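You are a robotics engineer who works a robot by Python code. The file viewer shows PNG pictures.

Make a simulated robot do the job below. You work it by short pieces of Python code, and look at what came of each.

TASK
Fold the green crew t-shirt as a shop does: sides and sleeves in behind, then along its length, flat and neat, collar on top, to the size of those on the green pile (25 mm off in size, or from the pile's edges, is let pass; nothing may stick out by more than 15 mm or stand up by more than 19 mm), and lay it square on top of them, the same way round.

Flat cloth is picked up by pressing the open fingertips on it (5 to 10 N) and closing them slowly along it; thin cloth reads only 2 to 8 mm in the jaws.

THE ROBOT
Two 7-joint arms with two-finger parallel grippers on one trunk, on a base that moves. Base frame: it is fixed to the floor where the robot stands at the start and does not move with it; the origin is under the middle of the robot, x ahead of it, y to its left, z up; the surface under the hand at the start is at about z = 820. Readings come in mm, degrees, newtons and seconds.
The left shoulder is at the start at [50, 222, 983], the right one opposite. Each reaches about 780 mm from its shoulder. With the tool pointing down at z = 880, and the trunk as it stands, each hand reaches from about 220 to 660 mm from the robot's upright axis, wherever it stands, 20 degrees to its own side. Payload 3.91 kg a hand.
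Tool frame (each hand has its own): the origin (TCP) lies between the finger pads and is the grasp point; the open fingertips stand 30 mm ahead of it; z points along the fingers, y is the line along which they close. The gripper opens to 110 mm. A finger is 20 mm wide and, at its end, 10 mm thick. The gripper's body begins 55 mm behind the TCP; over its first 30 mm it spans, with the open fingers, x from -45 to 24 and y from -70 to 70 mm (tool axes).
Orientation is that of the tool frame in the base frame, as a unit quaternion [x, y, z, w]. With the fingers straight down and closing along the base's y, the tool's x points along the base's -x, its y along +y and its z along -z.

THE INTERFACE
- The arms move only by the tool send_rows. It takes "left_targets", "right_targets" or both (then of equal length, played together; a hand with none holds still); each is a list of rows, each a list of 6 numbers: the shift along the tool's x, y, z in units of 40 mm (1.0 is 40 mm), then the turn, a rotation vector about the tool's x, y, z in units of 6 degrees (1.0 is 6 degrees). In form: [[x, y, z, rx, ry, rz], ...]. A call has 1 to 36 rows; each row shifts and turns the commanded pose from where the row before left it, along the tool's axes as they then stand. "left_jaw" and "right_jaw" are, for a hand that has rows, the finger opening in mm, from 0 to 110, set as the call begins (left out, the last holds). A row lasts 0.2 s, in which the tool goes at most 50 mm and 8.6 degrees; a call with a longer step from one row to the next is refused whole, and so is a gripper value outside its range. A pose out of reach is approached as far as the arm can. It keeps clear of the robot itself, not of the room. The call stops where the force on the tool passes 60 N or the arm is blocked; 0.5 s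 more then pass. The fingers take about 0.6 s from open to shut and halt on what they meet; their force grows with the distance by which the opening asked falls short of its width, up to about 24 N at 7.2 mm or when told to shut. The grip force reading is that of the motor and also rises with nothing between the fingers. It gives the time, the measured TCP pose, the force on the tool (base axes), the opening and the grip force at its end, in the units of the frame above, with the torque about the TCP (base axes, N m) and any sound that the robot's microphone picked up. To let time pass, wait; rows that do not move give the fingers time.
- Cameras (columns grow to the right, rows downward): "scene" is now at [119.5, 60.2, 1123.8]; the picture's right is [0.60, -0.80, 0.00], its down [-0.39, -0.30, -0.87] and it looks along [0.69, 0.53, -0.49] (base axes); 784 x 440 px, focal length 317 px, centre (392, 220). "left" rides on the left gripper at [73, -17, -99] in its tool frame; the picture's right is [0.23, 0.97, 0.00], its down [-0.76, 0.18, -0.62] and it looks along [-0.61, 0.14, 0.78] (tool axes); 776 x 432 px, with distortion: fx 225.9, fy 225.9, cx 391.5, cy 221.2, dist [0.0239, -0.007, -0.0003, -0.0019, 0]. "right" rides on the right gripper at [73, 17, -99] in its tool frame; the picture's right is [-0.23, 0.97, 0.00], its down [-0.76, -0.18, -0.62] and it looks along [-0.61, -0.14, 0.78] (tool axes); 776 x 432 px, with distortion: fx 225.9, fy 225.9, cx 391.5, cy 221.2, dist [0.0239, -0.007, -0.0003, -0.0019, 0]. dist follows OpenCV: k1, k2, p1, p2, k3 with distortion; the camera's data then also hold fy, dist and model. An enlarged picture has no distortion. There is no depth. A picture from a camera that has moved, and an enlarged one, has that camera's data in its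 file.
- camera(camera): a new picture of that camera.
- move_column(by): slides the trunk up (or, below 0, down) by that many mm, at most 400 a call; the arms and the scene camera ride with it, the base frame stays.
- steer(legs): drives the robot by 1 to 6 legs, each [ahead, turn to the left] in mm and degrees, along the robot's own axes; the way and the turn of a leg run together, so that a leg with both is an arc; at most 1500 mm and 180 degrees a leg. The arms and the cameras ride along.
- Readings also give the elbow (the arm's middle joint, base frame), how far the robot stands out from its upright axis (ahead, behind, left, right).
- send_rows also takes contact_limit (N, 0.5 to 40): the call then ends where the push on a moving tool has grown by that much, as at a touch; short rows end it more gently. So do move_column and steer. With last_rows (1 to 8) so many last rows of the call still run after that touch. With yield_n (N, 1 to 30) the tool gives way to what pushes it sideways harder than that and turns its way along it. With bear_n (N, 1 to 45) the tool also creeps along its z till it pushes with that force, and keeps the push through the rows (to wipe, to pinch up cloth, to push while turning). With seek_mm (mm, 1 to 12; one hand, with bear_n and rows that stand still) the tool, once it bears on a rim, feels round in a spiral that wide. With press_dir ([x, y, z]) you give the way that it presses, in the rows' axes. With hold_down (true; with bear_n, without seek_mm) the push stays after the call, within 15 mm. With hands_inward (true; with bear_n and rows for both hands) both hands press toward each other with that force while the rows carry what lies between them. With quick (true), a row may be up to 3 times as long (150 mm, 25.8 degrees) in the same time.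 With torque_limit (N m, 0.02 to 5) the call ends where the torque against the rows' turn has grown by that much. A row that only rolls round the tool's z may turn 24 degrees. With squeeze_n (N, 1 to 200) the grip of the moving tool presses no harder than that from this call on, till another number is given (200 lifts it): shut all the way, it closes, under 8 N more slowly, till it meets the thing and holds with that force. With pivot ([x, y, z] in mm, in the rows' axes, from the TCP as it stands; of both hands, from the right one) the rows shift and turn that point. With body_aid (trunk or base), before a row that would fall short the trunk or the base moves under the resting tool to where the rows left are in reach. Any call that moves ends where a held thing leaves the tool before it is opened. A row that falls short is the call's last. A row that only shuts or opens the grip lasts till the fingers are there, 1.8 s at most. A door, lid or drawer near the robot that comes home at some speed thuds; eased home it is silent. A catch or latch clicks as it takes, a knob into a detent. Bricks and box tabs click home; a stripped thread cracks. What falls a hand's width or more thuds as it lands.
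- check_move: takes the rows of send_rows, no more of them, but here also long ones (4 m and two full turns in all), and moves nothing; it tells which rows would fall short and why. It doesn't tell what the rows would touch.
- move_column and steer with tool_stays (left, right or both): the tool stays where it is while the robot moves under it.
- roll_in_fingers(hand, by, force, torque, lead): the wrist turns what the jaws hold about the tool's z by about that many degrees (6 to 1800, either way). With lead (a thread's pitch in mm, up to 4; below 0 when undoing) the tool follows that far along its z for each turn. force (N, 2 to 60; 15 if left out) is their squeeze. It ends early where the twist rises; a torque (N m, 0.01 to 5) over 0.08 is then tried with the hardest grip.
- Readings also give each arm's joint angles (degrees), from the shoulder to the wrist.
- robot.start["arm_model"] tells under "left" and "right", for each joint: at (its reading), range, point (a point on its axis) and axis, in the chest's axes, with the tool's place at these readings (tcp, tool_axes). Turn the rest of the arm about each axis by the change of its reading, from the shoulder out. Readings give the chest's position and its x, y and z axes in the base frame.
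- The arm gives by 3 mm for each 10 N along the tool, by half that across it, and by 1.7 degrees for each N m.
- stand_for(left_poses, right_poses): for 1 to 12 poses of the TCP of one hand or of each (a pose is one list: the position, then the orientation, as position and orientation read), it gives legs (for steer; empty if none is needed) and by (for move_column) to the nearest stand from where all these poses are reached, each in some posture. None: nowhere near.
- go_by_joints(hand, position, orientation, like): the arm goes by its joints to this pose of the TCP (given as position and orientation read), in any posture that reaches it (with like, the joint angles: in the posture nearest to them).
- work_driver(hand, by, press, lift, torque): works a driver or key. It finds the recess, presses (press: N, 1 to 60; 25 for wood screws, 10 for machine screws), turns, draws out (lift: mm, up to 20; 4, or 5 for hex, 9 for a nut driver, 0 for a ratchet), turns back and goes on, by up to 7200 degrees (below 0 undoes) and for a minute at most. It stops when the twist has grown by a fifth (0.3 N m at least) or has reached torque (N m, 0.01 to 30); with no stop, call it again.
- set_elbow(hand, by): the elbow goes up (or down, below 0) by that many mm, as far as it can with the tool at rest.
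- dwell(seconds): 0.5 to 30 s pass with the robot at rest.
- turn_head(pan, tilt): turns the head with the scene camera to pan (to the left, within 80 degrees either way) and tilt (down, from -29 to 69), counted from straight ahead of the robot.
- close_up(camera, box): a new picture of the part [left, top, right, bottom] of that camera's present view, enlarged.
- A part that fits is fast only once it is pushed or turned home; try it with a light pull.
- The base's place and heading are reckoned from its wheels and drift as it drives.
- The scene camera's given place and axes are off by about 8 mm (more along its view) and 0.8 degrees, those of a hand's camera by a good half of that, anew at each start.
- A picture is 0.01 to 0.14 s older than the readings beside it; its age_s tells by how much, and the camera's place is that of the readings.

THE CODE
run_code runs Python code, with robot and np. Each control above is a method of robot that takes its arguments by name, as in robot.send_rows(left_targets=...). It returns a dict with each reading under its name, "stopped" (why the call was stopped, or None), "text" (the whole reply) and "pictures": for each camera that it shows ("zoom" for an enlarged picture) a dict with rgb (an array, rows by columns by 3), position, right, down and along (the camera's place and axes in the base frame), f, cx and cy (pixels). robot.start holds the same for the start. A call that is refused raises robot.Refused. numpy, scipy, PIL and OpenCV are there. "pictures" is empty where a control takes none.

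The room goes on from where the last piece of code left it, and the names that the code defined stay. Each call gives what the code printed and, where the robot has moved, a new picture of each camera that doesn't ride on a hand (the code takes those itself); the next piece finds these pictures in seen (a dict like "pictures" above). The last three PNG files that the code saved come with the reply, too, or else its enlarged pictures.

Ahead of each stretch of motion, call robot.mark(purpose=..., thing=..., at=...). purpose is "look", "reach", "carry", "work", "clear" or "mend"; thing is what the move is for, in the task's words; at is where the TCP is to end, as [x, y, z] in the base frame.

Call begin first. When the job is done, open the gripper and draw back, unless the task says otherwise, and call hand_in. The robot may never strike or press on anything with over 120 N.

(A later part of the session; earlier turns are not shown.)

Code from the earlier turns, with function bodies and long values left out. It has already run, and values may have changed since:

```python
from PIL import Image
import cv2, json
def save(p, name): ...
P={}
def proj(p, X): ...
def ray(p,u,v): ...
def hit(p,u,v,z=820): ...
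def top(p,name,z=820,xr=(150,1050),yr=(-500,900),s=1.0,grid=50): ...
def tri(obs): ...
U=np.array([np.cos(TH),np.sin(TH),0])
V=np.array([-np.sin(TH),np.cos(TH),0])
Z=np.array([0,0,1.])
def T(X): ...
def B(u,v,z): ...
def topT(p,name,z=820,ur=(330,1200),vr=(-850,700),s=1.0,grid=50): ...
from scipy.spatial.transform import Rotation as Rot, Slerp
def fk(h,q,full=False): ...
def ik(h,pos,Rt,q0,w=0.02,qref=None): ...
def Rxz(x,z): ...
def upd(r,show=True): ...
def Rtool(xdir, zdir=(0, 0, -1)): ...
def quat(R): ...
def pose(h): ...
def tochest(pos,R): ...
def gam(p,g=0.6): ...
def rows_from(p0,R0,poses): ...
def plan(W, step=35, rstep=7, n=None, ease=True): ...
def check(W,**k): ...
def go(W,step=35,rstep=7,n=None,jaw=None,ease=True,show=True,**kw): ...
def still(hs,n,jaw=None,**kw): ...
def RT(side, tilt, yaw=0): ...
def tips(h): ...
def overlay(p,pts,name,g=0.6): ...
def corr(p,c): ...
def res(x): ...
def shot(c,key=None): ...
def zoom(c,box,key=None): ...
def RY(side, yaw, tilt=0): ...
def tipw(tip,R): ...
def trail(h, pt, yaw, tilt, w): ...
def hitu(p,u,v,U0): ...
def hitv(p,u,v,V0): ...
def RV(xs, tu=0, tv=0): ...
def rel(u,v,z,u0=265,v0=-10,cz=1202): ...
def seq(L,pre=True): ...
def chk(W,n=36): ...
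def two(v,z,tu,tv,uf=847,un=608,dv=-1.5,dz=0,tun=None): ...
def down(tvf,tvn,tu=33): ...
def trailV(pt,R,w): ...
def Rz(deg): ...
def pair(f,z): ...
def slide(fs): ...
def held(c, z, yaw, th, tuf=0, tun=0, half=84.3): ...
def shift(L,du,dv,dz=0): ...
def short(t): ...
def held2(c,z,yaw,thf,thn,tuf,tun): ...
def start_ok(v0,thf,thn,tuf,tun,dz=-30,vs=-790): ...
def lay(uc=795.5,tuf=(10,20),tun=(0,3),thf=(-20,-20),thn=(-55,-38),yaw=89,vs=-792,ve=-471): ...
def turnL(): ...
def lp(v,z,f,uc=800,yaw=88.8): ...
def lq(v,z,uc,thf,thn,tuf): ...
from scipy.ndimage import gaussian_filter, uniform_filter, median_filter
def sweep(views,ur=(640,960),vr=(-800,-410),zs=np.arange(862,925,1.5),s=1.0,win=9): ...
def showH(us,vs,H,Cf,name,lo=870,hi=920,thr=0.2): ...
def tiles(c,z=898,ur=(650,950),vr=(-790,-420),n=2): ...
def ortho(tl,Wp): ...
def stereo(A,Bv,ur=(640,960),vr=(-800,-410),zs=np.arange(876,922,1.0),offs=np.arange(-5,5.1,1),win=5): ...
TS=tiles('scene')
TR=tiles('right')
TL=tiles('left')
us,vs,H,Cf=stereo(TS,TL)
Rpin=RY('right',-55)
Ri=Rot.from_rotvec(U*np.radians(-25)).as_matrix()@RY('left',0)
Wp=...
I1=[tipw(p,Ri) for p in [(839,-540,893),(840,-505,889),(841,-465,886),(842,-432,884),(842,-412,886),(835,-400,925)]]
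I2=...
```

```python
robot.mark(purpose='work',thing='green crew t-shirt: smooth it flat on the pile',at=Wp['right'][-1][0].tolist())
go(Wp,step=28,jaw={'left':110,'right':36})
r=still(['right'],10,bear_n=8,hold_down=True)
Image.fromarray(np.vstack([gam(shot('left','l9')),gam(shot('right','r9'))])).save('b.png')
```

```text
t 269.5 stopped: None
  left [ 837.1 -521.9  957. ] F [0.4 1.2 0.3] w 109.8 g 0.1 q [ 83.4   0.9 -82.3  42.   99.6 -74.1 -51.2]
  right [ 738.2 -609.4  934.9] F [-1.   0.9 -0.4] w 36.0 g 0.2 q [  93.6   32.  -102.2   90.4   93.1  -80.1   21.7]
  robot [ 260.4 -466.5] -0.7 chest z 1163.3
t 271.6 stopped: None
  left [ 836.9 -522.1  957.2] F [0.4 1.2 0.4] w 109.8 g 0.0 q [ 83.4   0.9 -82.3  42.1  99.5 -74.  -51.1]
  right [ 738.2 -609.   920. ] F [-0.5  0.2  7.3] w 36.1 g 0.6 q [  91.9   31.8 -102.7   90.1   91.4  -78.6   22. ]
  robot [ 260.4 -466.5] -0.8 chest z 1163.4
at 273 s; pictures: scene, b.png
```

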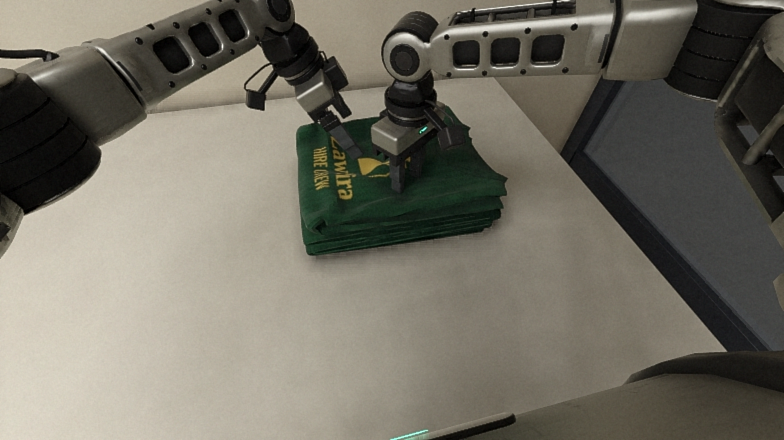

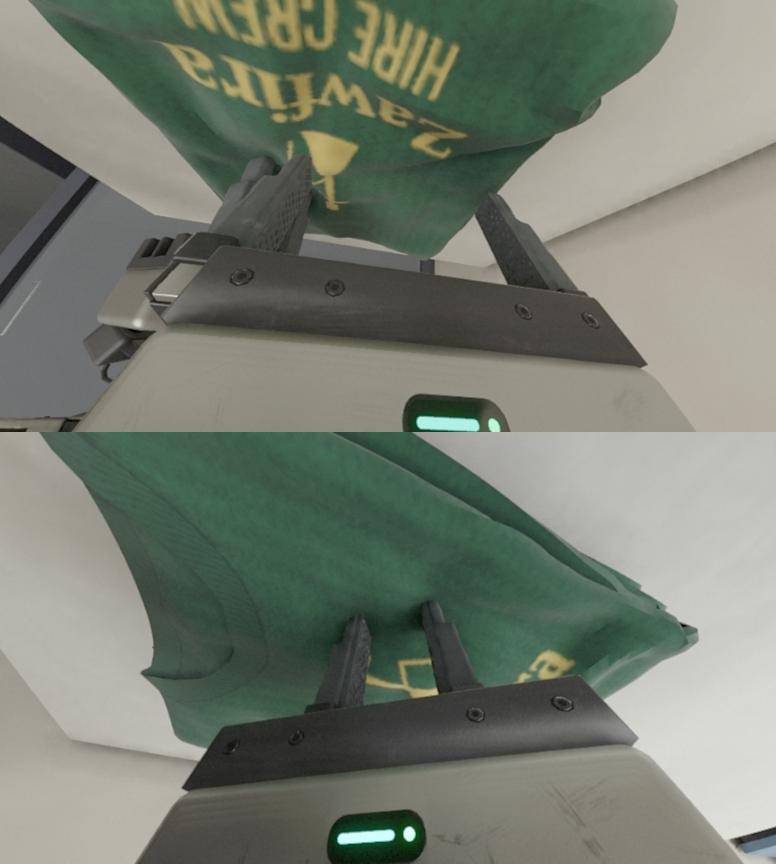

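```python
robot.mark(purpose='work',thing='green crew t-shirt: smooth it flat on the pile',at=I1[-2][0].tolist())
go({'left':[tipw((839,-537,900),Ri)]},step=14,show=False)
r=still(['left'],8,bear_n=4)
p,R=pose('left');print('tips',T(p+30*R[:,2]))
```

```text
t 276.1 stopped: None
  left [ 839.3 -525.6  924.1] F [-0.5 -0.2  3.2] w 109.8 g 0.1 q [ 80.1  -0.9 -82.4  38.7  97.9 -71.1 -53.8]
  right [ 738.1 -609.   920.1] F [-0.5  0.3  7.2] w 36.1 g 0.4 q [  91.9   31.8 -102.7   90.1   91.4  -78.6   22. ]
  robot [ 260.4 -466.5] -0.8 chest z 1163.3
tips [ 839.4 -538.4  897. ]
at 276 s; pictures: scene
```

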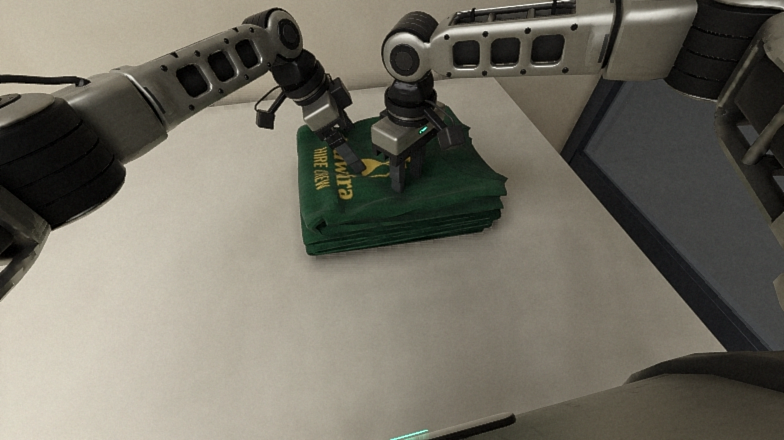

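```python
I1=[tipw(p,Ri) for p in [(840,-505,897),(841,-465,895.5),(842,-435,894.5),(842,-412,895),(835,-400,932)]]
go({'left':I1},step=12)
Image.fromarray(gam(zoom('scene',[270,100,550,275],'pz8'),0.7)).save('a.png')
Image.fromarray(gam(shot('right','r9'))).save('b.png')
```

```text
t 280.6 stopped: None
  left [ 836.1 -387.9  958.2] F [ 0.3  0.2 -0.5] w 109.8 g 0.0 q [ 81.1  23.1 -79.4  60.3  99.3 -77.1 -55. ]
  right [ 738.5 -609.   919.9] F [-1.1  0.   7.3] w 36.1 g 0.1 q [  91.8   31.7 -102.7   89.9   91.4  -78.6   21.9]
  robot [ 260.4 -466.5] -0.8 chest z 1164.1
at 281 s; pictures: scene, a.png, b.png
```

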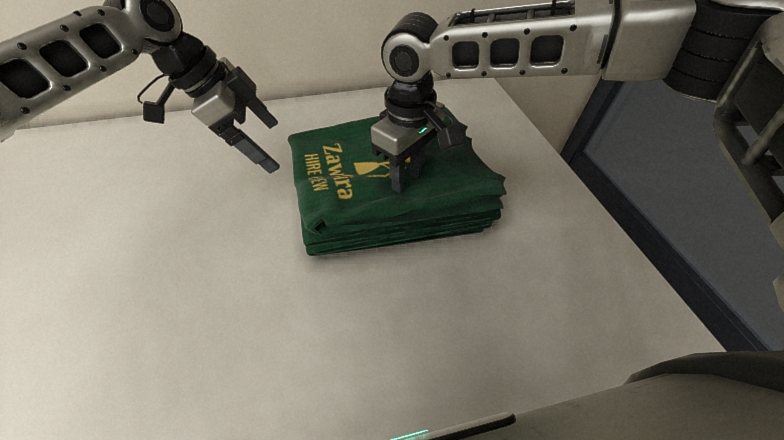

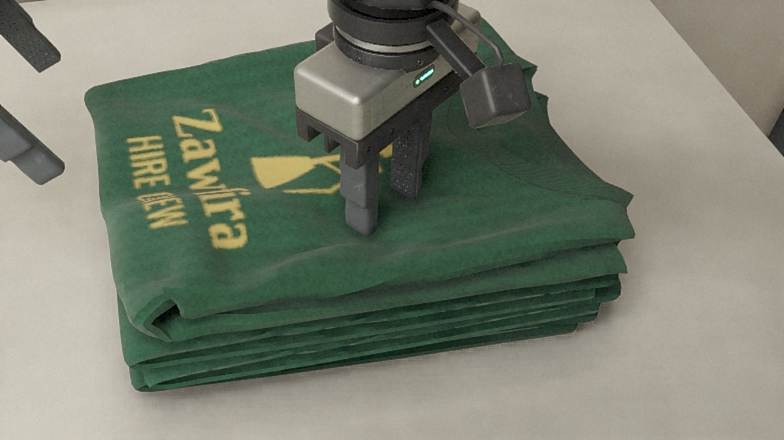

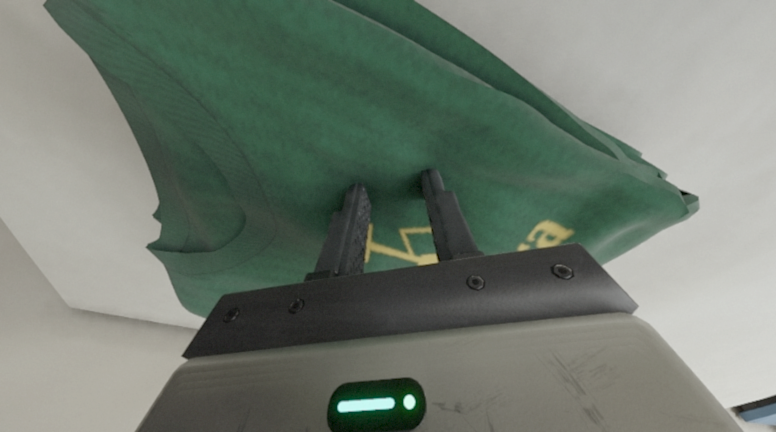

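```python
topT(P['pz8'],'t1.png',z=892,ur=(600,1000),vr=(-860,-370),s=2,grid=20)
shot('left','l9');Image.fromarray(gam(P['l9'])).save('a.png')
topT(P['l9'],'t2.png',z=890,ur=(600,1000),vr=(-860,-370),s=2,grid=20);
```

```text
at 281 s; pictures: t1.png, a.png, t2.png
```

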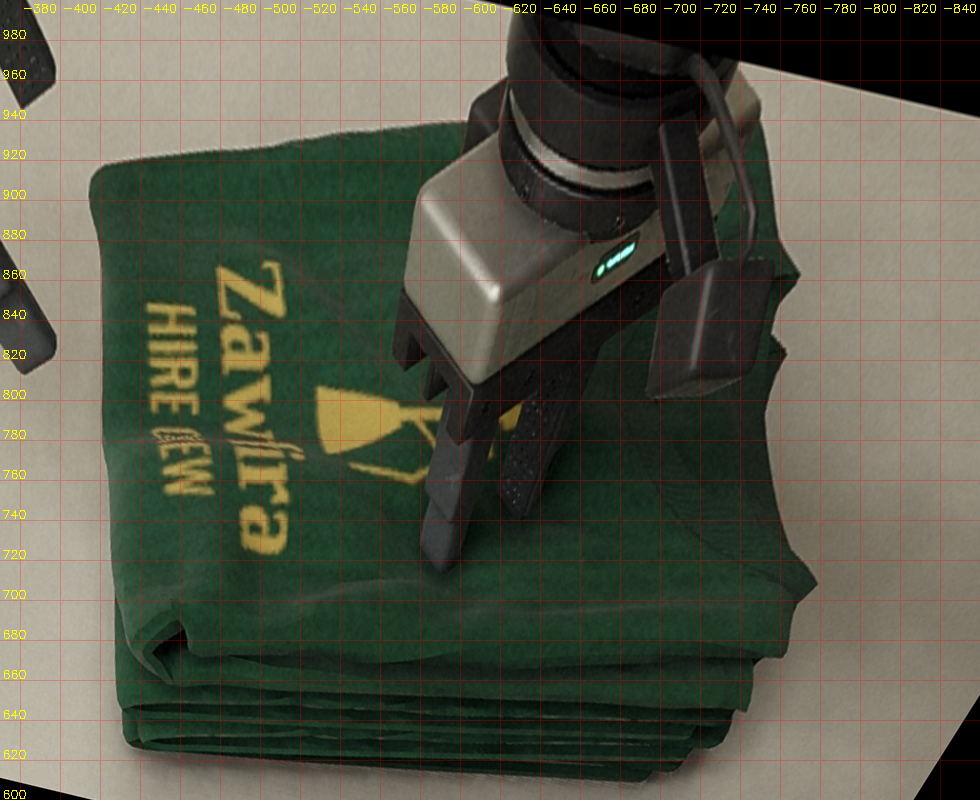

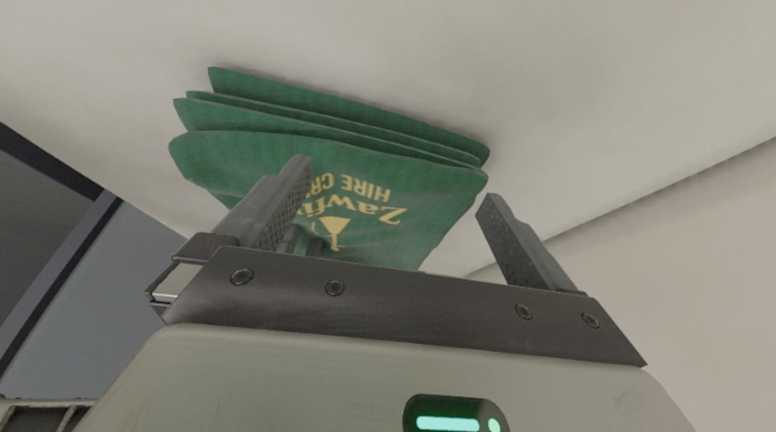

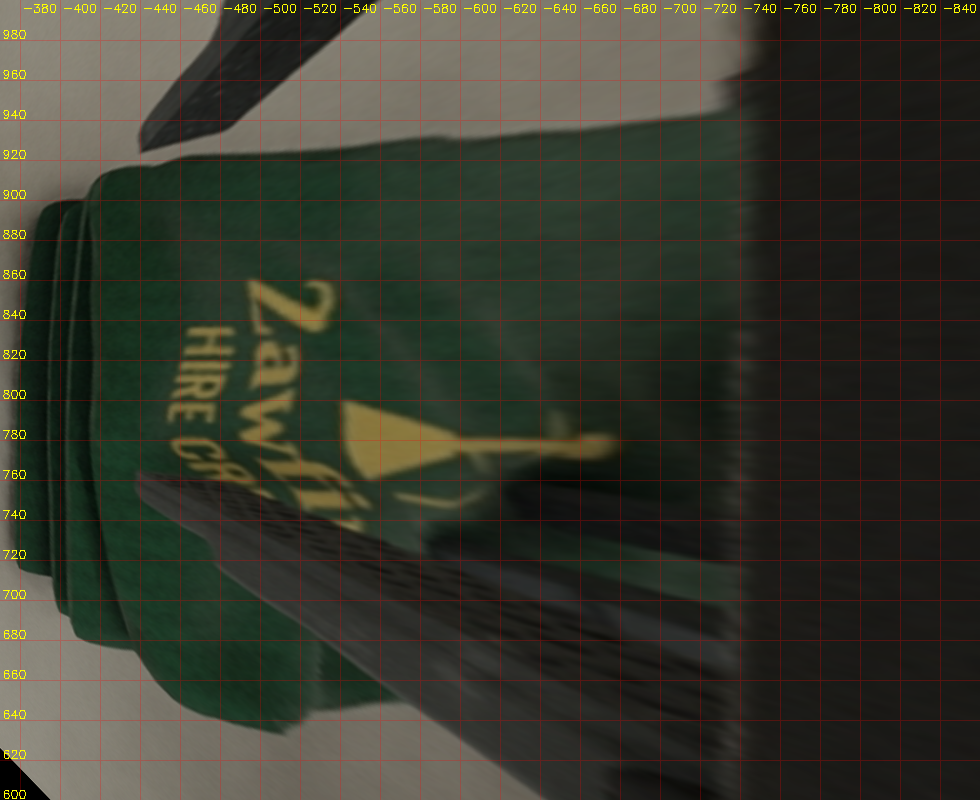

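```python
I2=[tipw(p,Ri) for p in [(770,-460,945),(722,-508,925),(720,-510,898),(719,-480,896),(718,-455,895),(718,-433,894.5),(718,-416,896),(720,-395,935)]]
print(short(chk({'left':I2})))
robot.mark(purpose='work',thing='green crew t-shirt: smooth it flat on the pile',at=I2[-2][0].tolist())
go({'left':I2},step=14,jaw=48)
Image.fromarray(gam(zoom('scene',[270,100,550,275],'pz8'),0.7)).save('a.png')
topT(P['pz8'],'t1.png',z=892,ur=(600,1000),vr=(-860,-370),s=2,grid=20)
shot('left','l9');Image.fromarray(np.vstack([gam(P['l9']),gam(shot('right','r9'))])).save('b.png')
```

```text
every row is in reach
t 286.2 stopped: None
  left [ 720.  -382.4  963. ] F [0.7 0.2 0.4] w 46.8 g 0.1 q [ 80.7  40.9 -82.8  98.6  97.1 -71.2 -33.8]
  right [ 738.6 -609.   919.5] F [-1.4  1.1  7.6] w 36.2 g 0.4 q [  91.8   31.7 -102.7   89.9   91.4  -78.7   21.9]
  robot [ 260.4 -466.5] -0.8 chest z 1163.0
at 286 s; pictures: scene, a.png, t1.png, b.png
```

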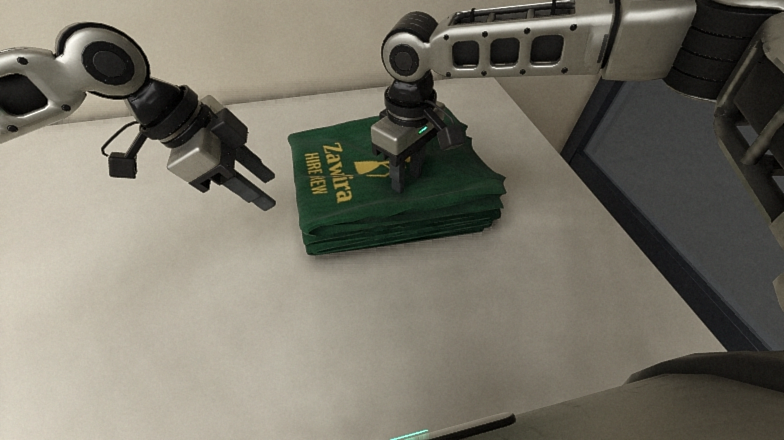

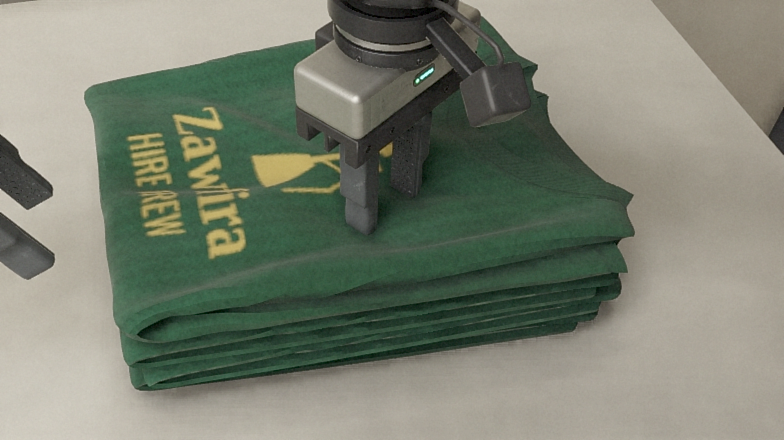

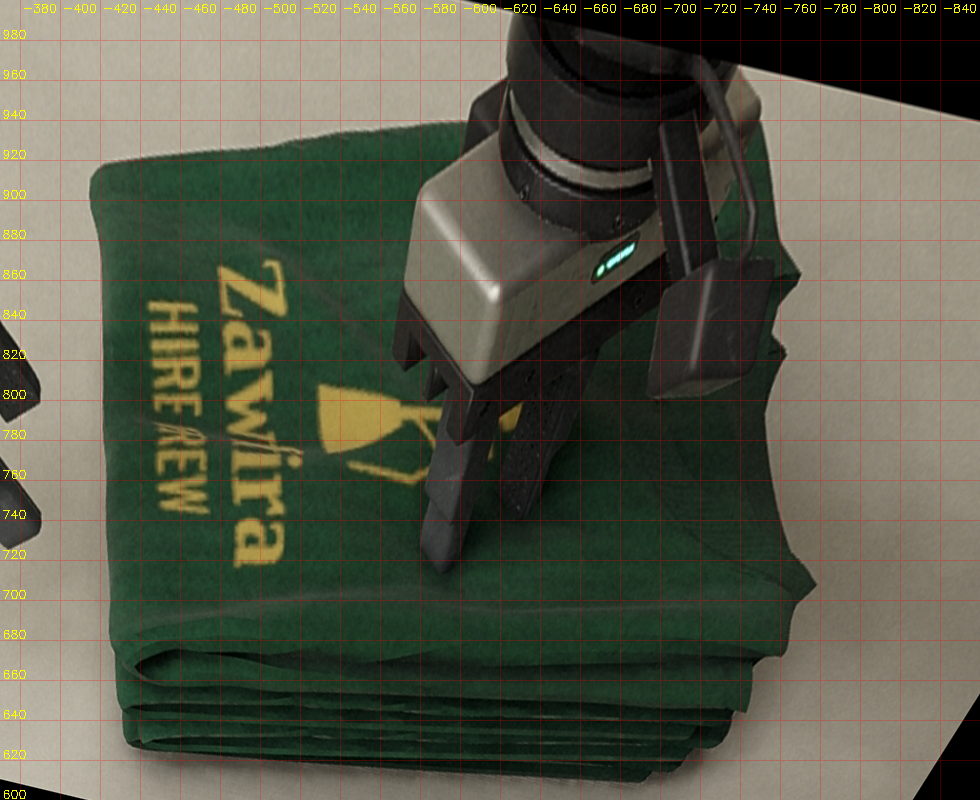

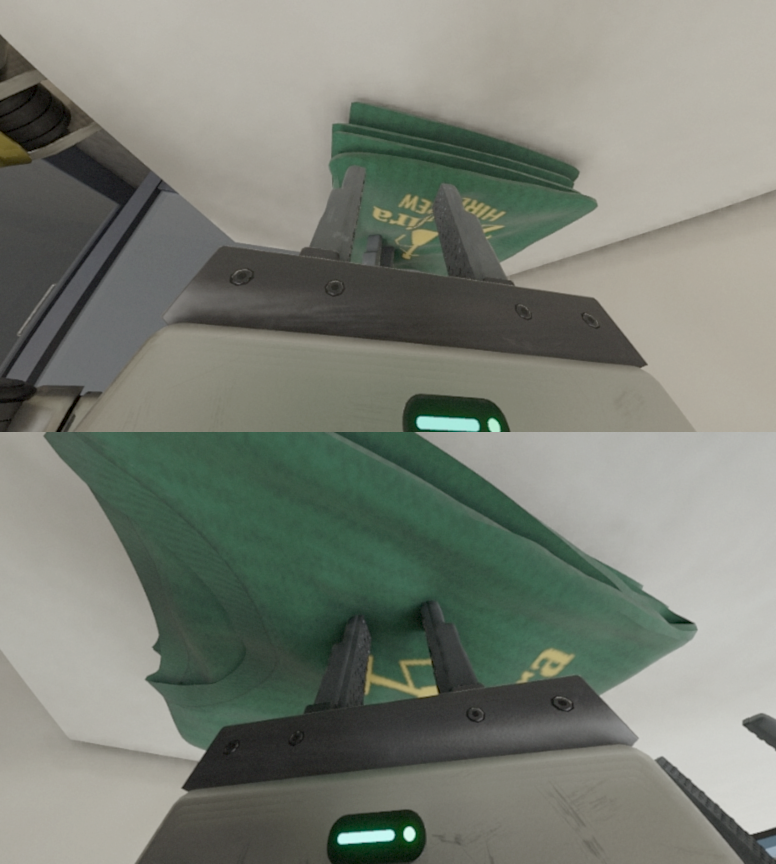

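```python
robot.mark(purpose='clear',thing='green crew t-shirt',at=B(845,-740,1110).tolist())
W={'right':[(pose('right')[0]+[0,0,45],pose('right')[1]),(B(800,-690,1050),RY('right',20)),(B(845,-740,1110),RV(1,4,0))],
   'left':[(B(710,-350,990),Ri),(B(690,-300,1030),Rz(40)@Ri),(B(680,-280,1060),RV(-1,0,-25))]}
print(short(chk(W)))
go(W,step=30,jaw={'right':110,'left':110})
Image.fromarray(gam(zoom('scene',[270,100,550,275],'pz9'),0.7)).save('a.png')
shot('right','r9');shot('left','l9')
TS=tiles('scene');TL=tiles('left');TR=tiles('right')
us,vs,H,Cf=stereo(TS,TL,offs=np.arange(-2,2.1,1));showH(us,vs,H,Cf,'h2.png',thr=0.38)
topT(P['r9'],'t1.png',z=890,ur=(620,1000),vr=(-860,-370),s=2,grid=20);
```

```text
every row is in reach
t 291.7 stopped: None
  left [ 679.6 -280.  1060. ] F [ 0.2  0.  -2.5] w 109.8 g 0.1 q [ 90.1  60.4 -76.9 108.7 110.1 -83.   50.1]
  right [ 843.4 -741.5 1105.4] F [-2.9  1.3 -1.1] w 109.6 g 0.0 q [ 103.8   31.   -89.5   53.2   93.9  -99.2 -157.7]
  robot [ 260.3 -466.5] -0.8 chest z 1164.1
[31. 37. 40. 32. 27.]
at 292 s; pictures: scene, a.png, h2.png, t1.png
```

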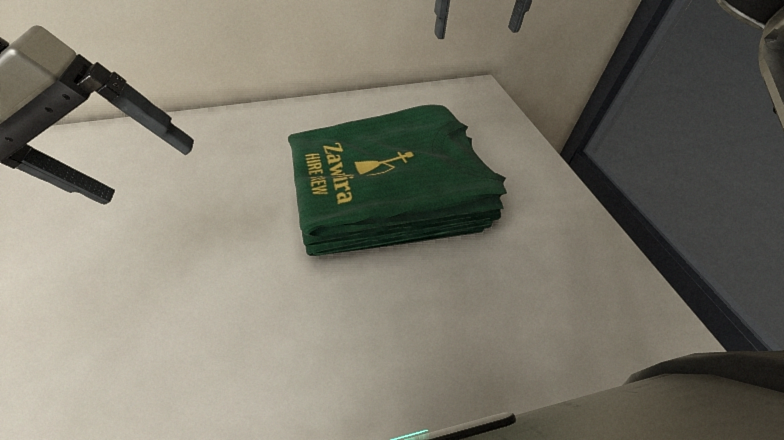

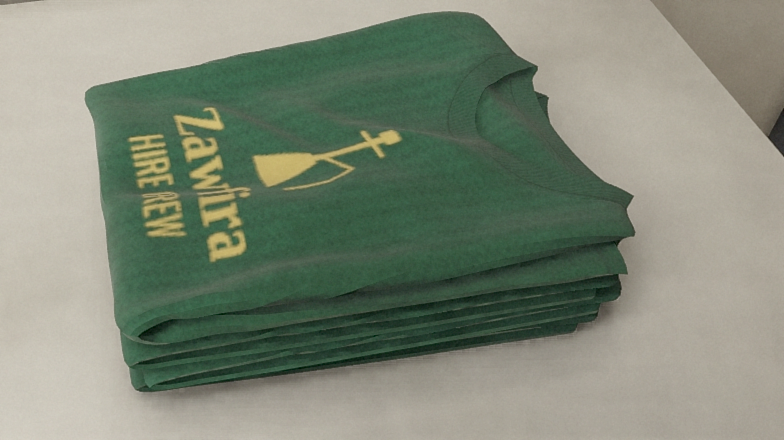

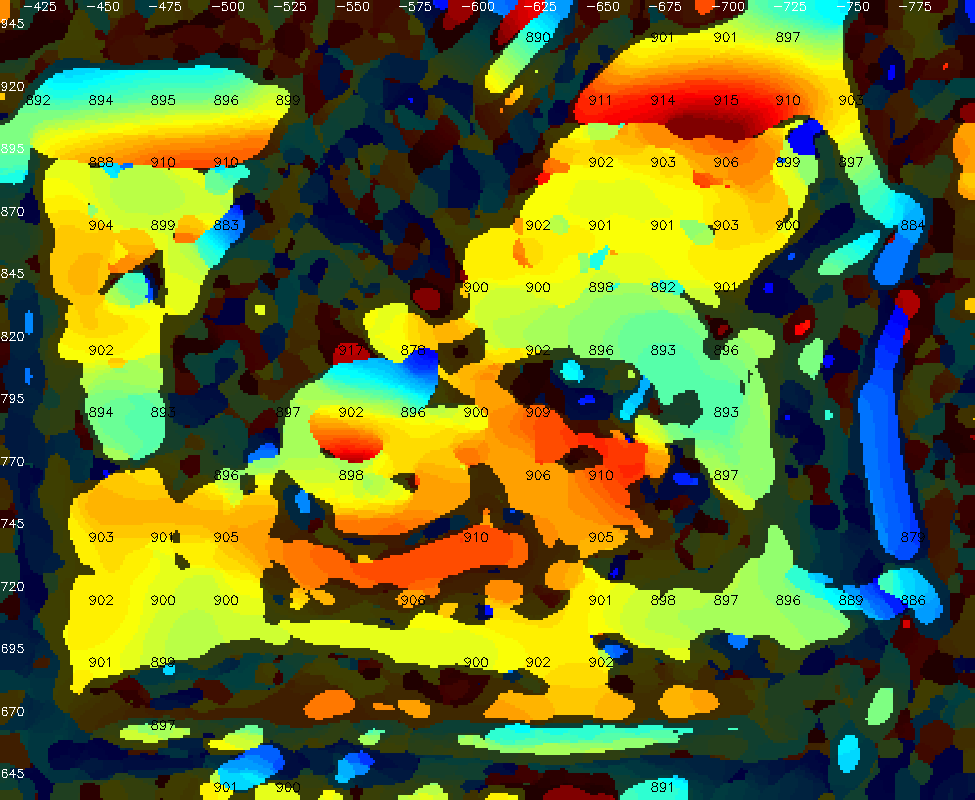

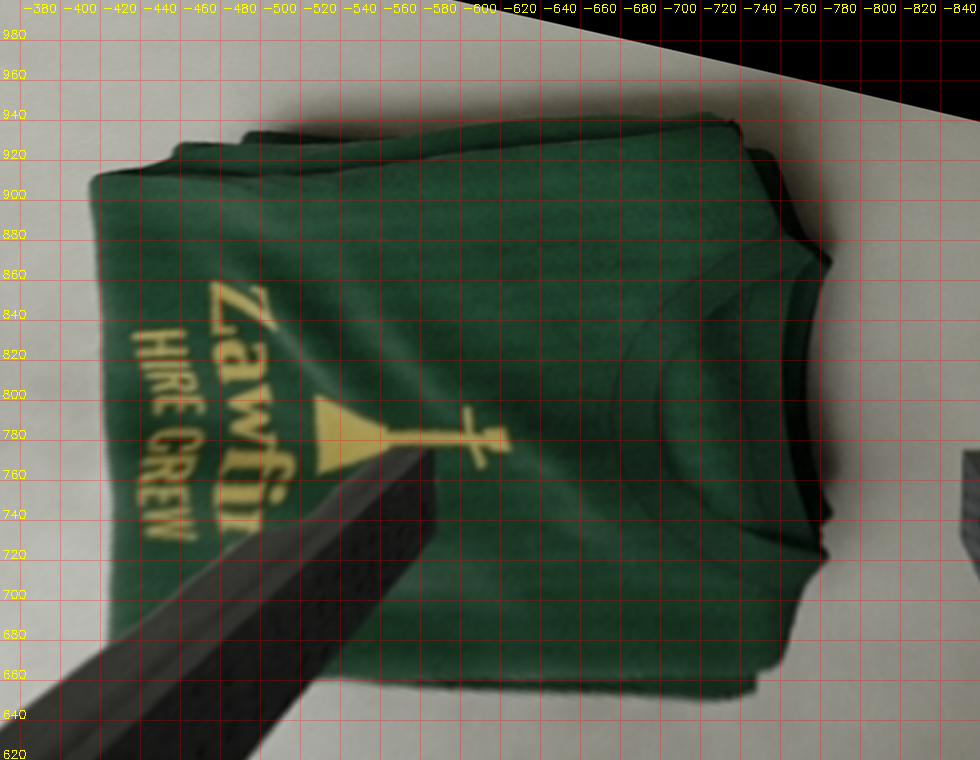

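```python
def around(c,X,hw,key):
    p=shot(c);uv=proj(p,X);return zoom(c,[max(0,uv[0]-hw),max(0,uv[1]-hw*.56),uv[0]+hw,uv[1]+hw*.56],key)
X=B(660,-725,890)
Image.fromarray(gam(around('scene',X,65,'n1'))).save('a.png');Image.fromarray(gam(around('right',X,65,'n2'))).save('b.png');Image.fromarray(gam(around('left',X,65,'n3'))).save('c.png')
```

```text
at 292 s; pictures: a.png, b.png, c.png
```

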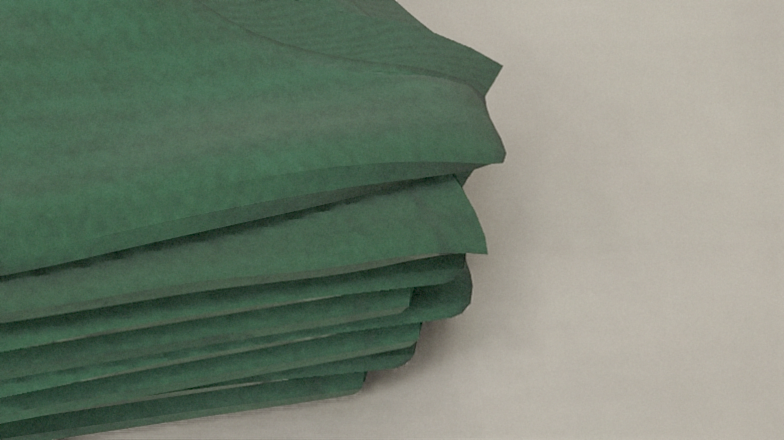

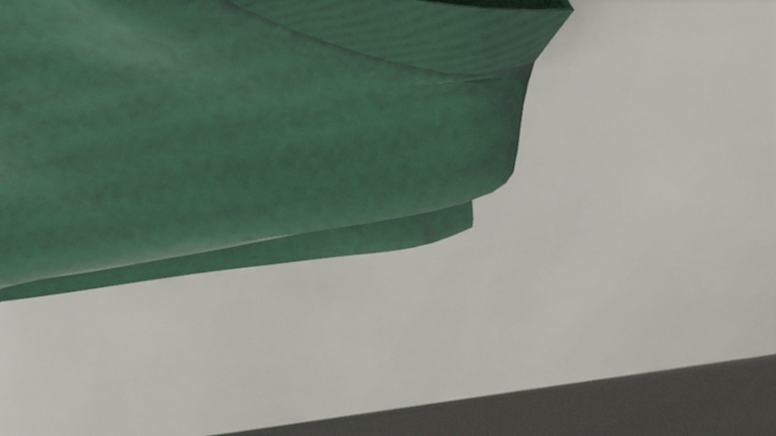

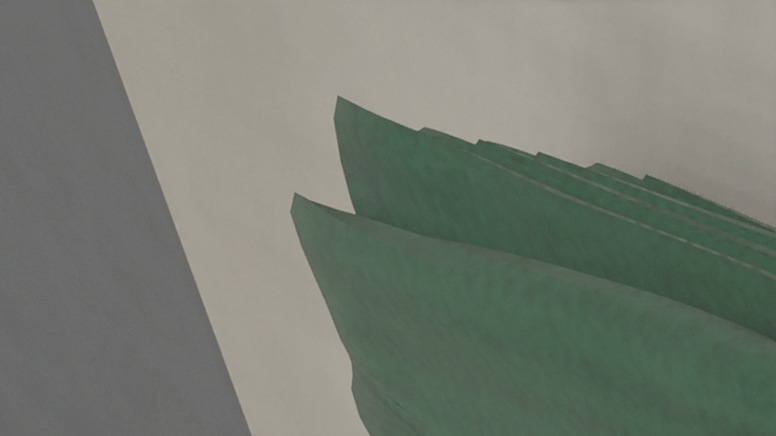

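```python
for n,o in [('hem corner',[('n1',487,254),('n3',338,96)]),('hem corner b',[('n1',484,236),('n2',473,226),('n3',334,120)]),('shoulder',[('n1',504,162),('n2',508,182),('n3',295,193)]),('neck N',[('n1',503,66),('n2',574,10)]),('pile corner',[('n1',465,254),('n3',422,127)])]:
    X,e=tri([(P[k],u,v) for k,u,v in o]);print(n,T(X),e)
for a,b in [((250,278),(200,274)),((250,208),(200,252))]:
    print([(z,T(hit(P['n1'],*a,z))[:2],T(hit(P['n2'],*b,z))[:2]) for z in (880,885,890,895,900)])
```

```text
hem corner [ 648.2 -747.3  885. ] [0. 0.]
hem corner b [ 652.1 -747.7  887.9] [0.2 1.2 1. ]
shoulder [ 670.1 -760.5  894.3] [0.6 0.3 0.5]
neck N [ 715.9 -786.4  882.2] [0.3 0.3]
pile corner [ 654.  -746.4  872.1] [4.2 4.2]
[(880, array([ 658.7, -684.5]), array([ 643.3, -659.8])), (885, array([ 655. , -682.1]), array([ 647.4, -661.3])), (890, array([ 651.4, -679.7]), array([ 651.4, -662.8])), (895, array([ 647.7, -677.2]), array([ 655.5, -664.3])), (900, array([ 644. , -674.8]), array([ 659.6, -665.8]))]
[(880, array([ 682.4, -693.9]), array([ 652.1, -662.2])), (885, array([ 678.4, -691.3]), array([ 656.1, -663.7])), (890, array([ 674.5, -688.8]), array([ 660. , -665.2])), (895, array([ 670.5, -686.3]), array([ 663.9, -666.6])), (900, array([ 666.5, -683.7]), array([ 667.8, -668.1]))]
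at 292 s; pictures: none, as the robot has not moved
```

```python
Rt=RV(1,8,0)
def face(u,v,z): return (B(u,v,z)-10*Rt[:,0]-30*Rt[:,2],Rt)   # leading bottom corner of the fingertips
A1=[face(720,-715,1000),face(640,-698,935),face(638,-698,883)]
A2=[face(650,-698,884.5),face(661,-698,886),face(670,-698,887.5)]
A3=[face(650,-698,890),face(640,-698,940)]
print(short(chk({'right':A1+A2+A3})))
robot.mark(purpose='work',thing='green crew t-shirt: tuck the hem corner in',at=A2[-1][0].tolist())
go({'right':A1},step=26,jaw=70,show=False)
go({'right':A2},step=6)
Image.fromarray(gam(around('left',X,65,'n3'))).save('c.png');Image.fromarray(gam(shot('right'))).save('b.png')
```

```text
every row is in reach
t 297.2 stopped: None
  left [ 679.9 -280.  1059.9] F [ 0.6  0.4 -2.1] w 109.8 g 0.0 q [ 92.3  60.5 -79.6 108.6 111.  -82.1  49.7]
  right [ 656.  -698.4  916.4] F [-1.7  0.7 -1. ] w 69.9 g 0.0 q [  88.7   58.6 -100.6  119.8   76.6  -76.7 -117.6]
  robot [ 260.4 -466.5] -0.8 chest z 1163.1
at 297 s; pictures: scene, c.png, b.png
```

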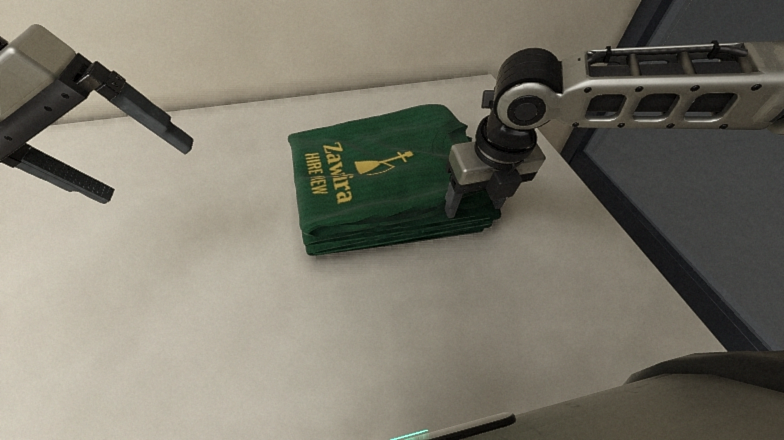

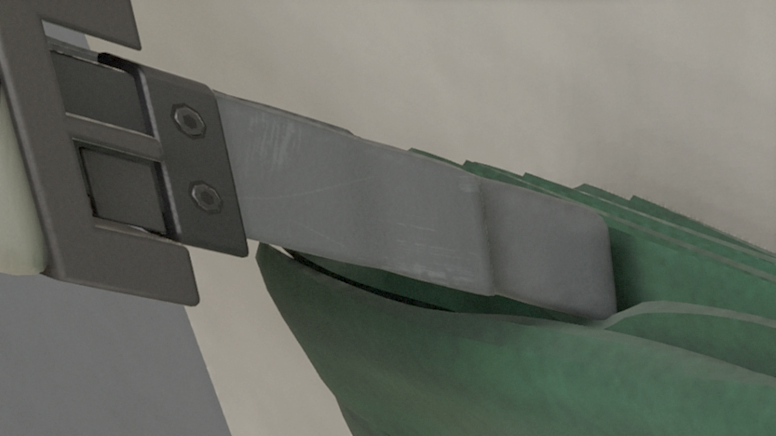

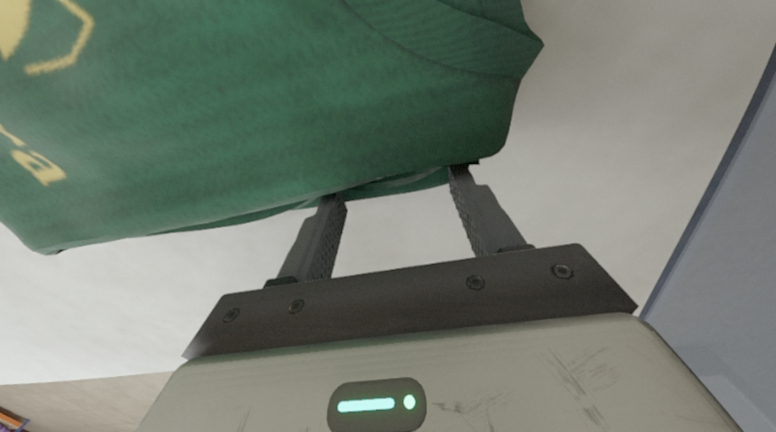

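```python
robot.mark(purpose='clear',thing='green crew t-shirt',at=B(845,-740,1105).tolist())
go({'right':A3+[(B(760,-725,1070),RV(1,6,0)),(B(843.4,-741.5,1105.4),RV(1,4,0))]},step=26,jaw=110)
Image.fromarray(gam(zoom('scene',[270,100,550,275],'pz9'),0.7)).save('a.png')
shot('right','r9');shot('left','l9')
topT(P['r9'],'t1.png',z=890,ur=(620,1000),vr=(-860,-370),s=2,grid=20);
Image.fromarray(np.vstack([gam(around('scene',X,65,'n1'))[:,:776],gam(around('left',X,65,'n3'))])).save('b.png')
```

```text
t 300.6 stopped: None
  left [ 680.  -280.  1059.9] F [ 1.   0.5 -1.5] w 109.8 g 0.0 q [ 92.3  60.5 -79.6 108.6 111.  -82.1  49.7]
  right [ 841.4 -742.1 1105.9] F [-1.8  1.9 -1.4] w 109.9 g 0.0 q [ 104.9   31.5  -91.4   54.3   95.2  -98.6 -157.7]
  robot [ 260.3 -466.5] -0.8 chest z 1163.0
at 301 s; pictures: scene, a.png, t1.png, b.png
```

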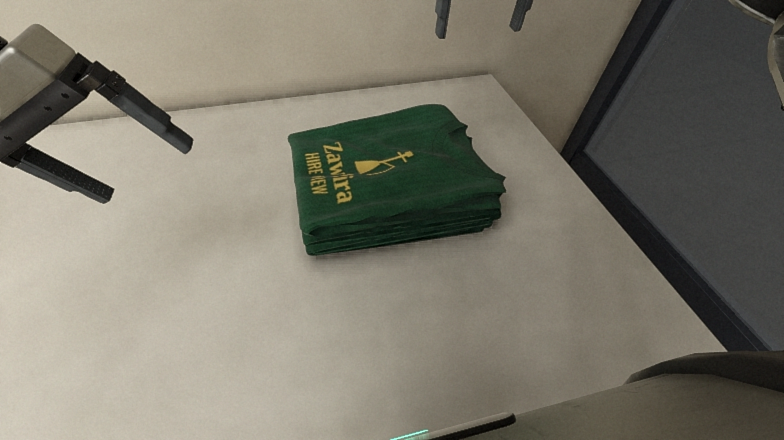

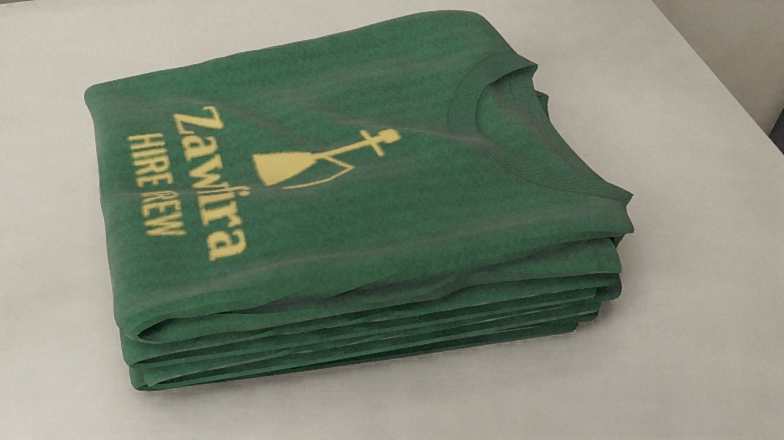

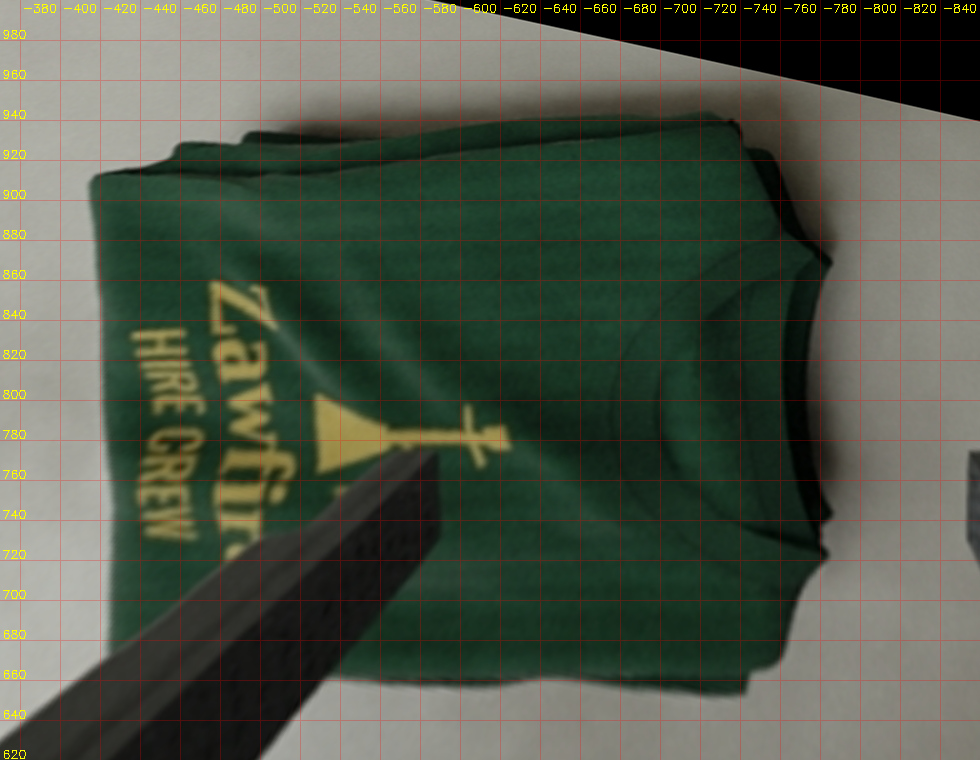

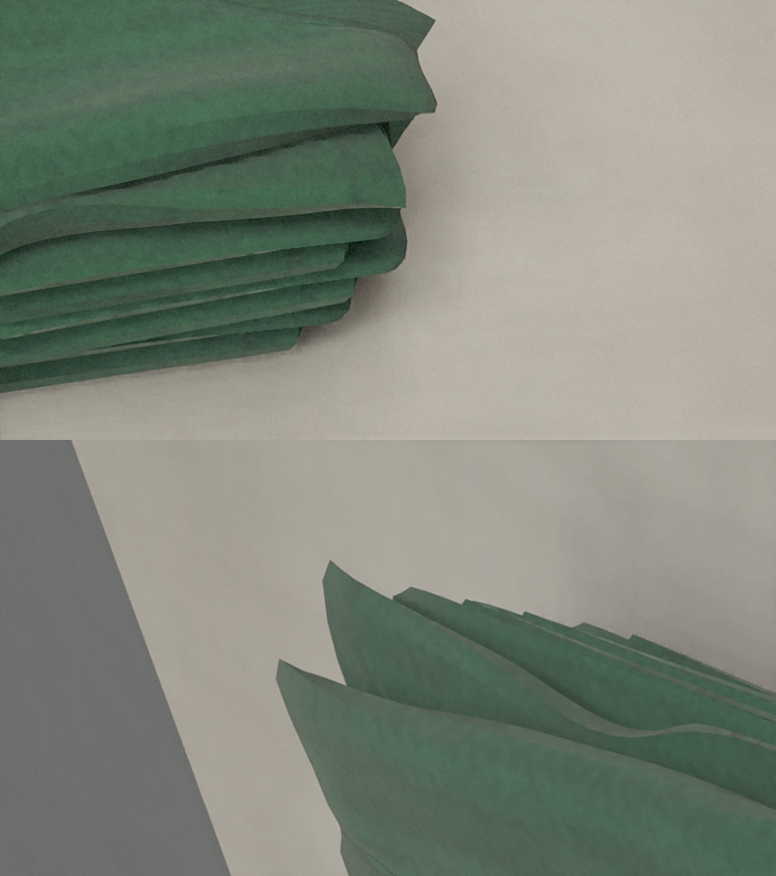

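```python
w=70
T1=[trail('right',p,0,40,w) for p in [(700,-735,1010),(645,-728,920),(660,-728,896),(665,-728,891)]]
T2=[trail('right',p,0,40,w) for p in [(677,-728,888.5),(689,-728,888.5)]]
T3=[trail('right',p,0,40,w) for p in [(684,-728,898),(655,-728,912),(640,-728,950)]]
print(short(chk({'right':T1+T2+T3})))
robot.mark(purpose='work',thing='green crew t-shirt: tuck the hem corner in',at=T2[-1][0].tolist())
go({'right':T1},step=24,jaw=w)
Image.fromarray(gam(around('left',X,65,'n3'))).save('c.png');Image.fromarray(gam(zoom('right',[330,110,530,240]))).save('b.png')
```

```text
every row is in reach
t 305.3 stopped: None
  left [ 679.9 -280.  1059.9] F [ 0.5 -0.4 -1.8] w 109.8 g 0.1 q [ 92.2  60.6 -79.6 108.6 110.9 -82.   49.6]
  right [ 672.5 -727.3  936.5] F [-4.4  2.5  0.3] w 70.3 g 0.0 q [  80.9   72.9 -100.2  135.4   35.1  -64.6  -13.4]
  robot [ 260.3 -466.5] -0.8 chest z 1163.7
at 305 s; pictures: scene, c.png, b.png
```

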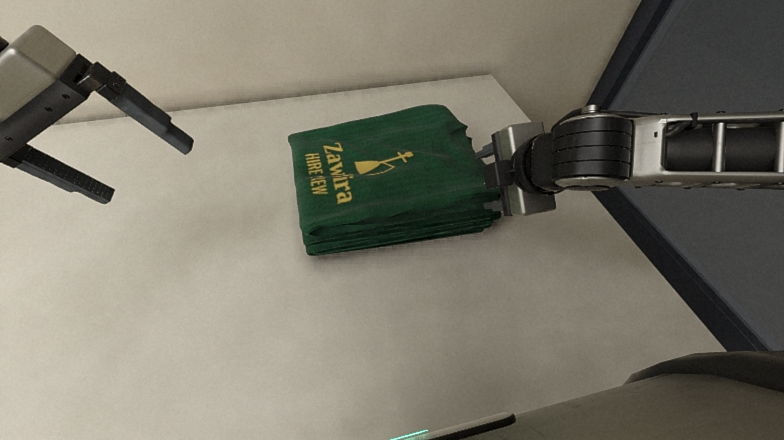

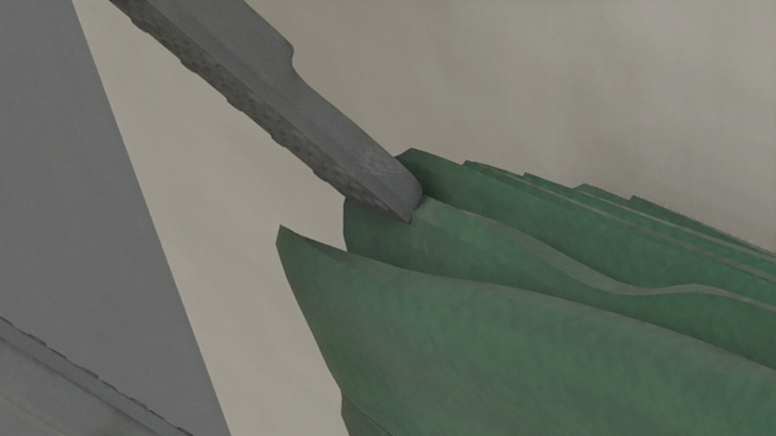

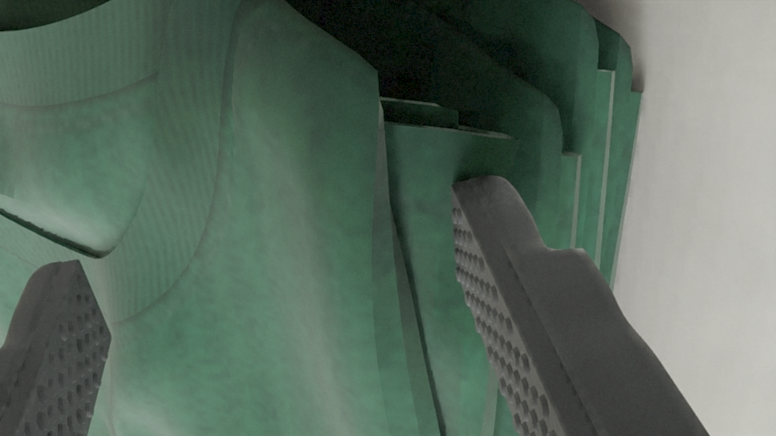

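```python
print(pose('right'))
print(T2)
print(T3)
```

```text
(array([ 902.5, -408.3,  936.5]), array([[ 0.4, -0.7,  0.6],
       [-0.9, -0.3,  0.2],
       [-0. , -0.6, -0.8]]))
[(array([ 913.9, -404.3,  934. ]), array([[ 0.4, -0.7,  0.6],
       [-0.9, -0.3,  0.3],
       [-0. , -0.6, -0.8]])), (array([ 924.9, -399.6,  934. ]), array([[ 0.4, -0.7,  0.6],
       [-0.9, -0.3,  0.3],
       [-0. , -0.6, -0.8]]))]
[(array([ 920.3, -401.5,  943.5]), array([[ 0.4, -0.7,  0.6],
       [-0.9, -0.3,  0.3],
       [-0. , -0.6, -0.8]])), (array([ 893.6, -412.8,  957.5]), array([[ 0.4, -0.7,  0.6],
       [-0.9, -0.3,  0.3],
       [-0. , -0.6, -0.8]])), (array([ 879.8, -418.7,  995.5]), array([[ 0.4, -0.7,  0.6],
       [-0.9, -0.3,  0.3],
       [-0. , -0.6, -0.8]]))]
at 305 s; pictures: none, as the robot has not moved
```

```python
robot.mark(purpose='work',thing='green crew t-shirt',at=[float(x) for x in T2[-1][0]])
r=go({'right':T2},step=6)
print(r['text'][:900])
pz=zoom('scene',[270,100,550,275])
```

```text
t 307.0 stopped: None
  left [ 679.8 -280.  1059.8] F [ 0.4 -0.4 -2. ] w 109.8 g 0.1 q [ 92.2  60.6 -79.6 108.6 110.9 -81.9  49.6]
  right [ 696.7 -727.9  934.5] F [-4.6  1.6 -0.4] w 70.3 g 0.0 q [  83.6   70.  -102.4  130.3   36.3  -61.9  -14.5]
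  robot [ 260.4 -466.5] -0.8 chest z 1164.2
time_s: 307.0
left_position: [735.2, 6.6, 1059.8]
left_orientation: [-0.191, 0.957, -0.212, 0.046]
left_force: [0.5, -0.2, -2.0]
left_torque: [-0.29, 0.06, -0.02]
left_width: 109.8
left_grasp_force: 0.1
left_joint angles: [92.2, 60.6, -79.6, 108.6, 110.9, -81.9, 49.6]
left_elbow: [442.0, 189.0, 1174.0]
right_position: [925.0, -399.4, 934.5]
right_orientation: [0.783, -0.517, 0.19, -0.287]
right_force: [-4.9, -0.3, -0.4]
right_torque: [-0.11, -0.5, -0.23]
right_width: 70.3
right_grasp_force: 0.0
right_joint angles: [83.6, 70.0, -102.4, 130.3, 36.3, -61.9, -14.5]
right_elbow: [764.0, -724.0, 1146.0]
right joints allow a turn about the tool's z of: [200.0, -170.0]
trunk travel left (down, up): [-406.0, 77.0]
robot x, y, heading: [421.4, -328.4, 22.1]
stands out: [490.0, 290.0, 540.0, 560.0]
chest position: [421.6, -328.7, 1164.2]
chest axes: [[0.9269, 0.3754, 0.0], [-0.3754, 0.9269, 0.0], [
at 307 s; pictures: scene, 477_zoom.png
```

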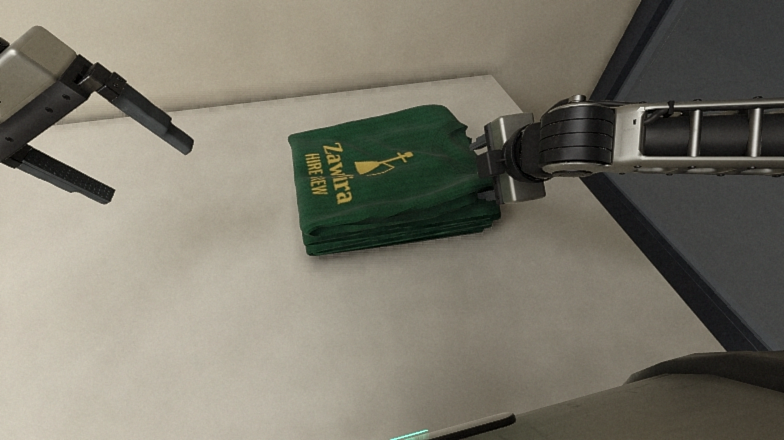

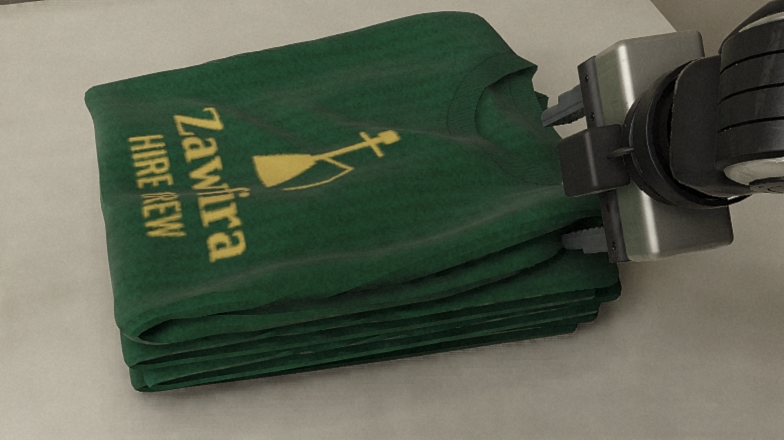

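```python
p=shot('right')
from PIL import Image
Image.fromarray(p['rgb']).save('r1.png')
around('right',B(675,-728,890),90,'rr')
around('left',B(675,-728,890),45,'ll')
```

```text
at 307 s; pictures: r1.png
```

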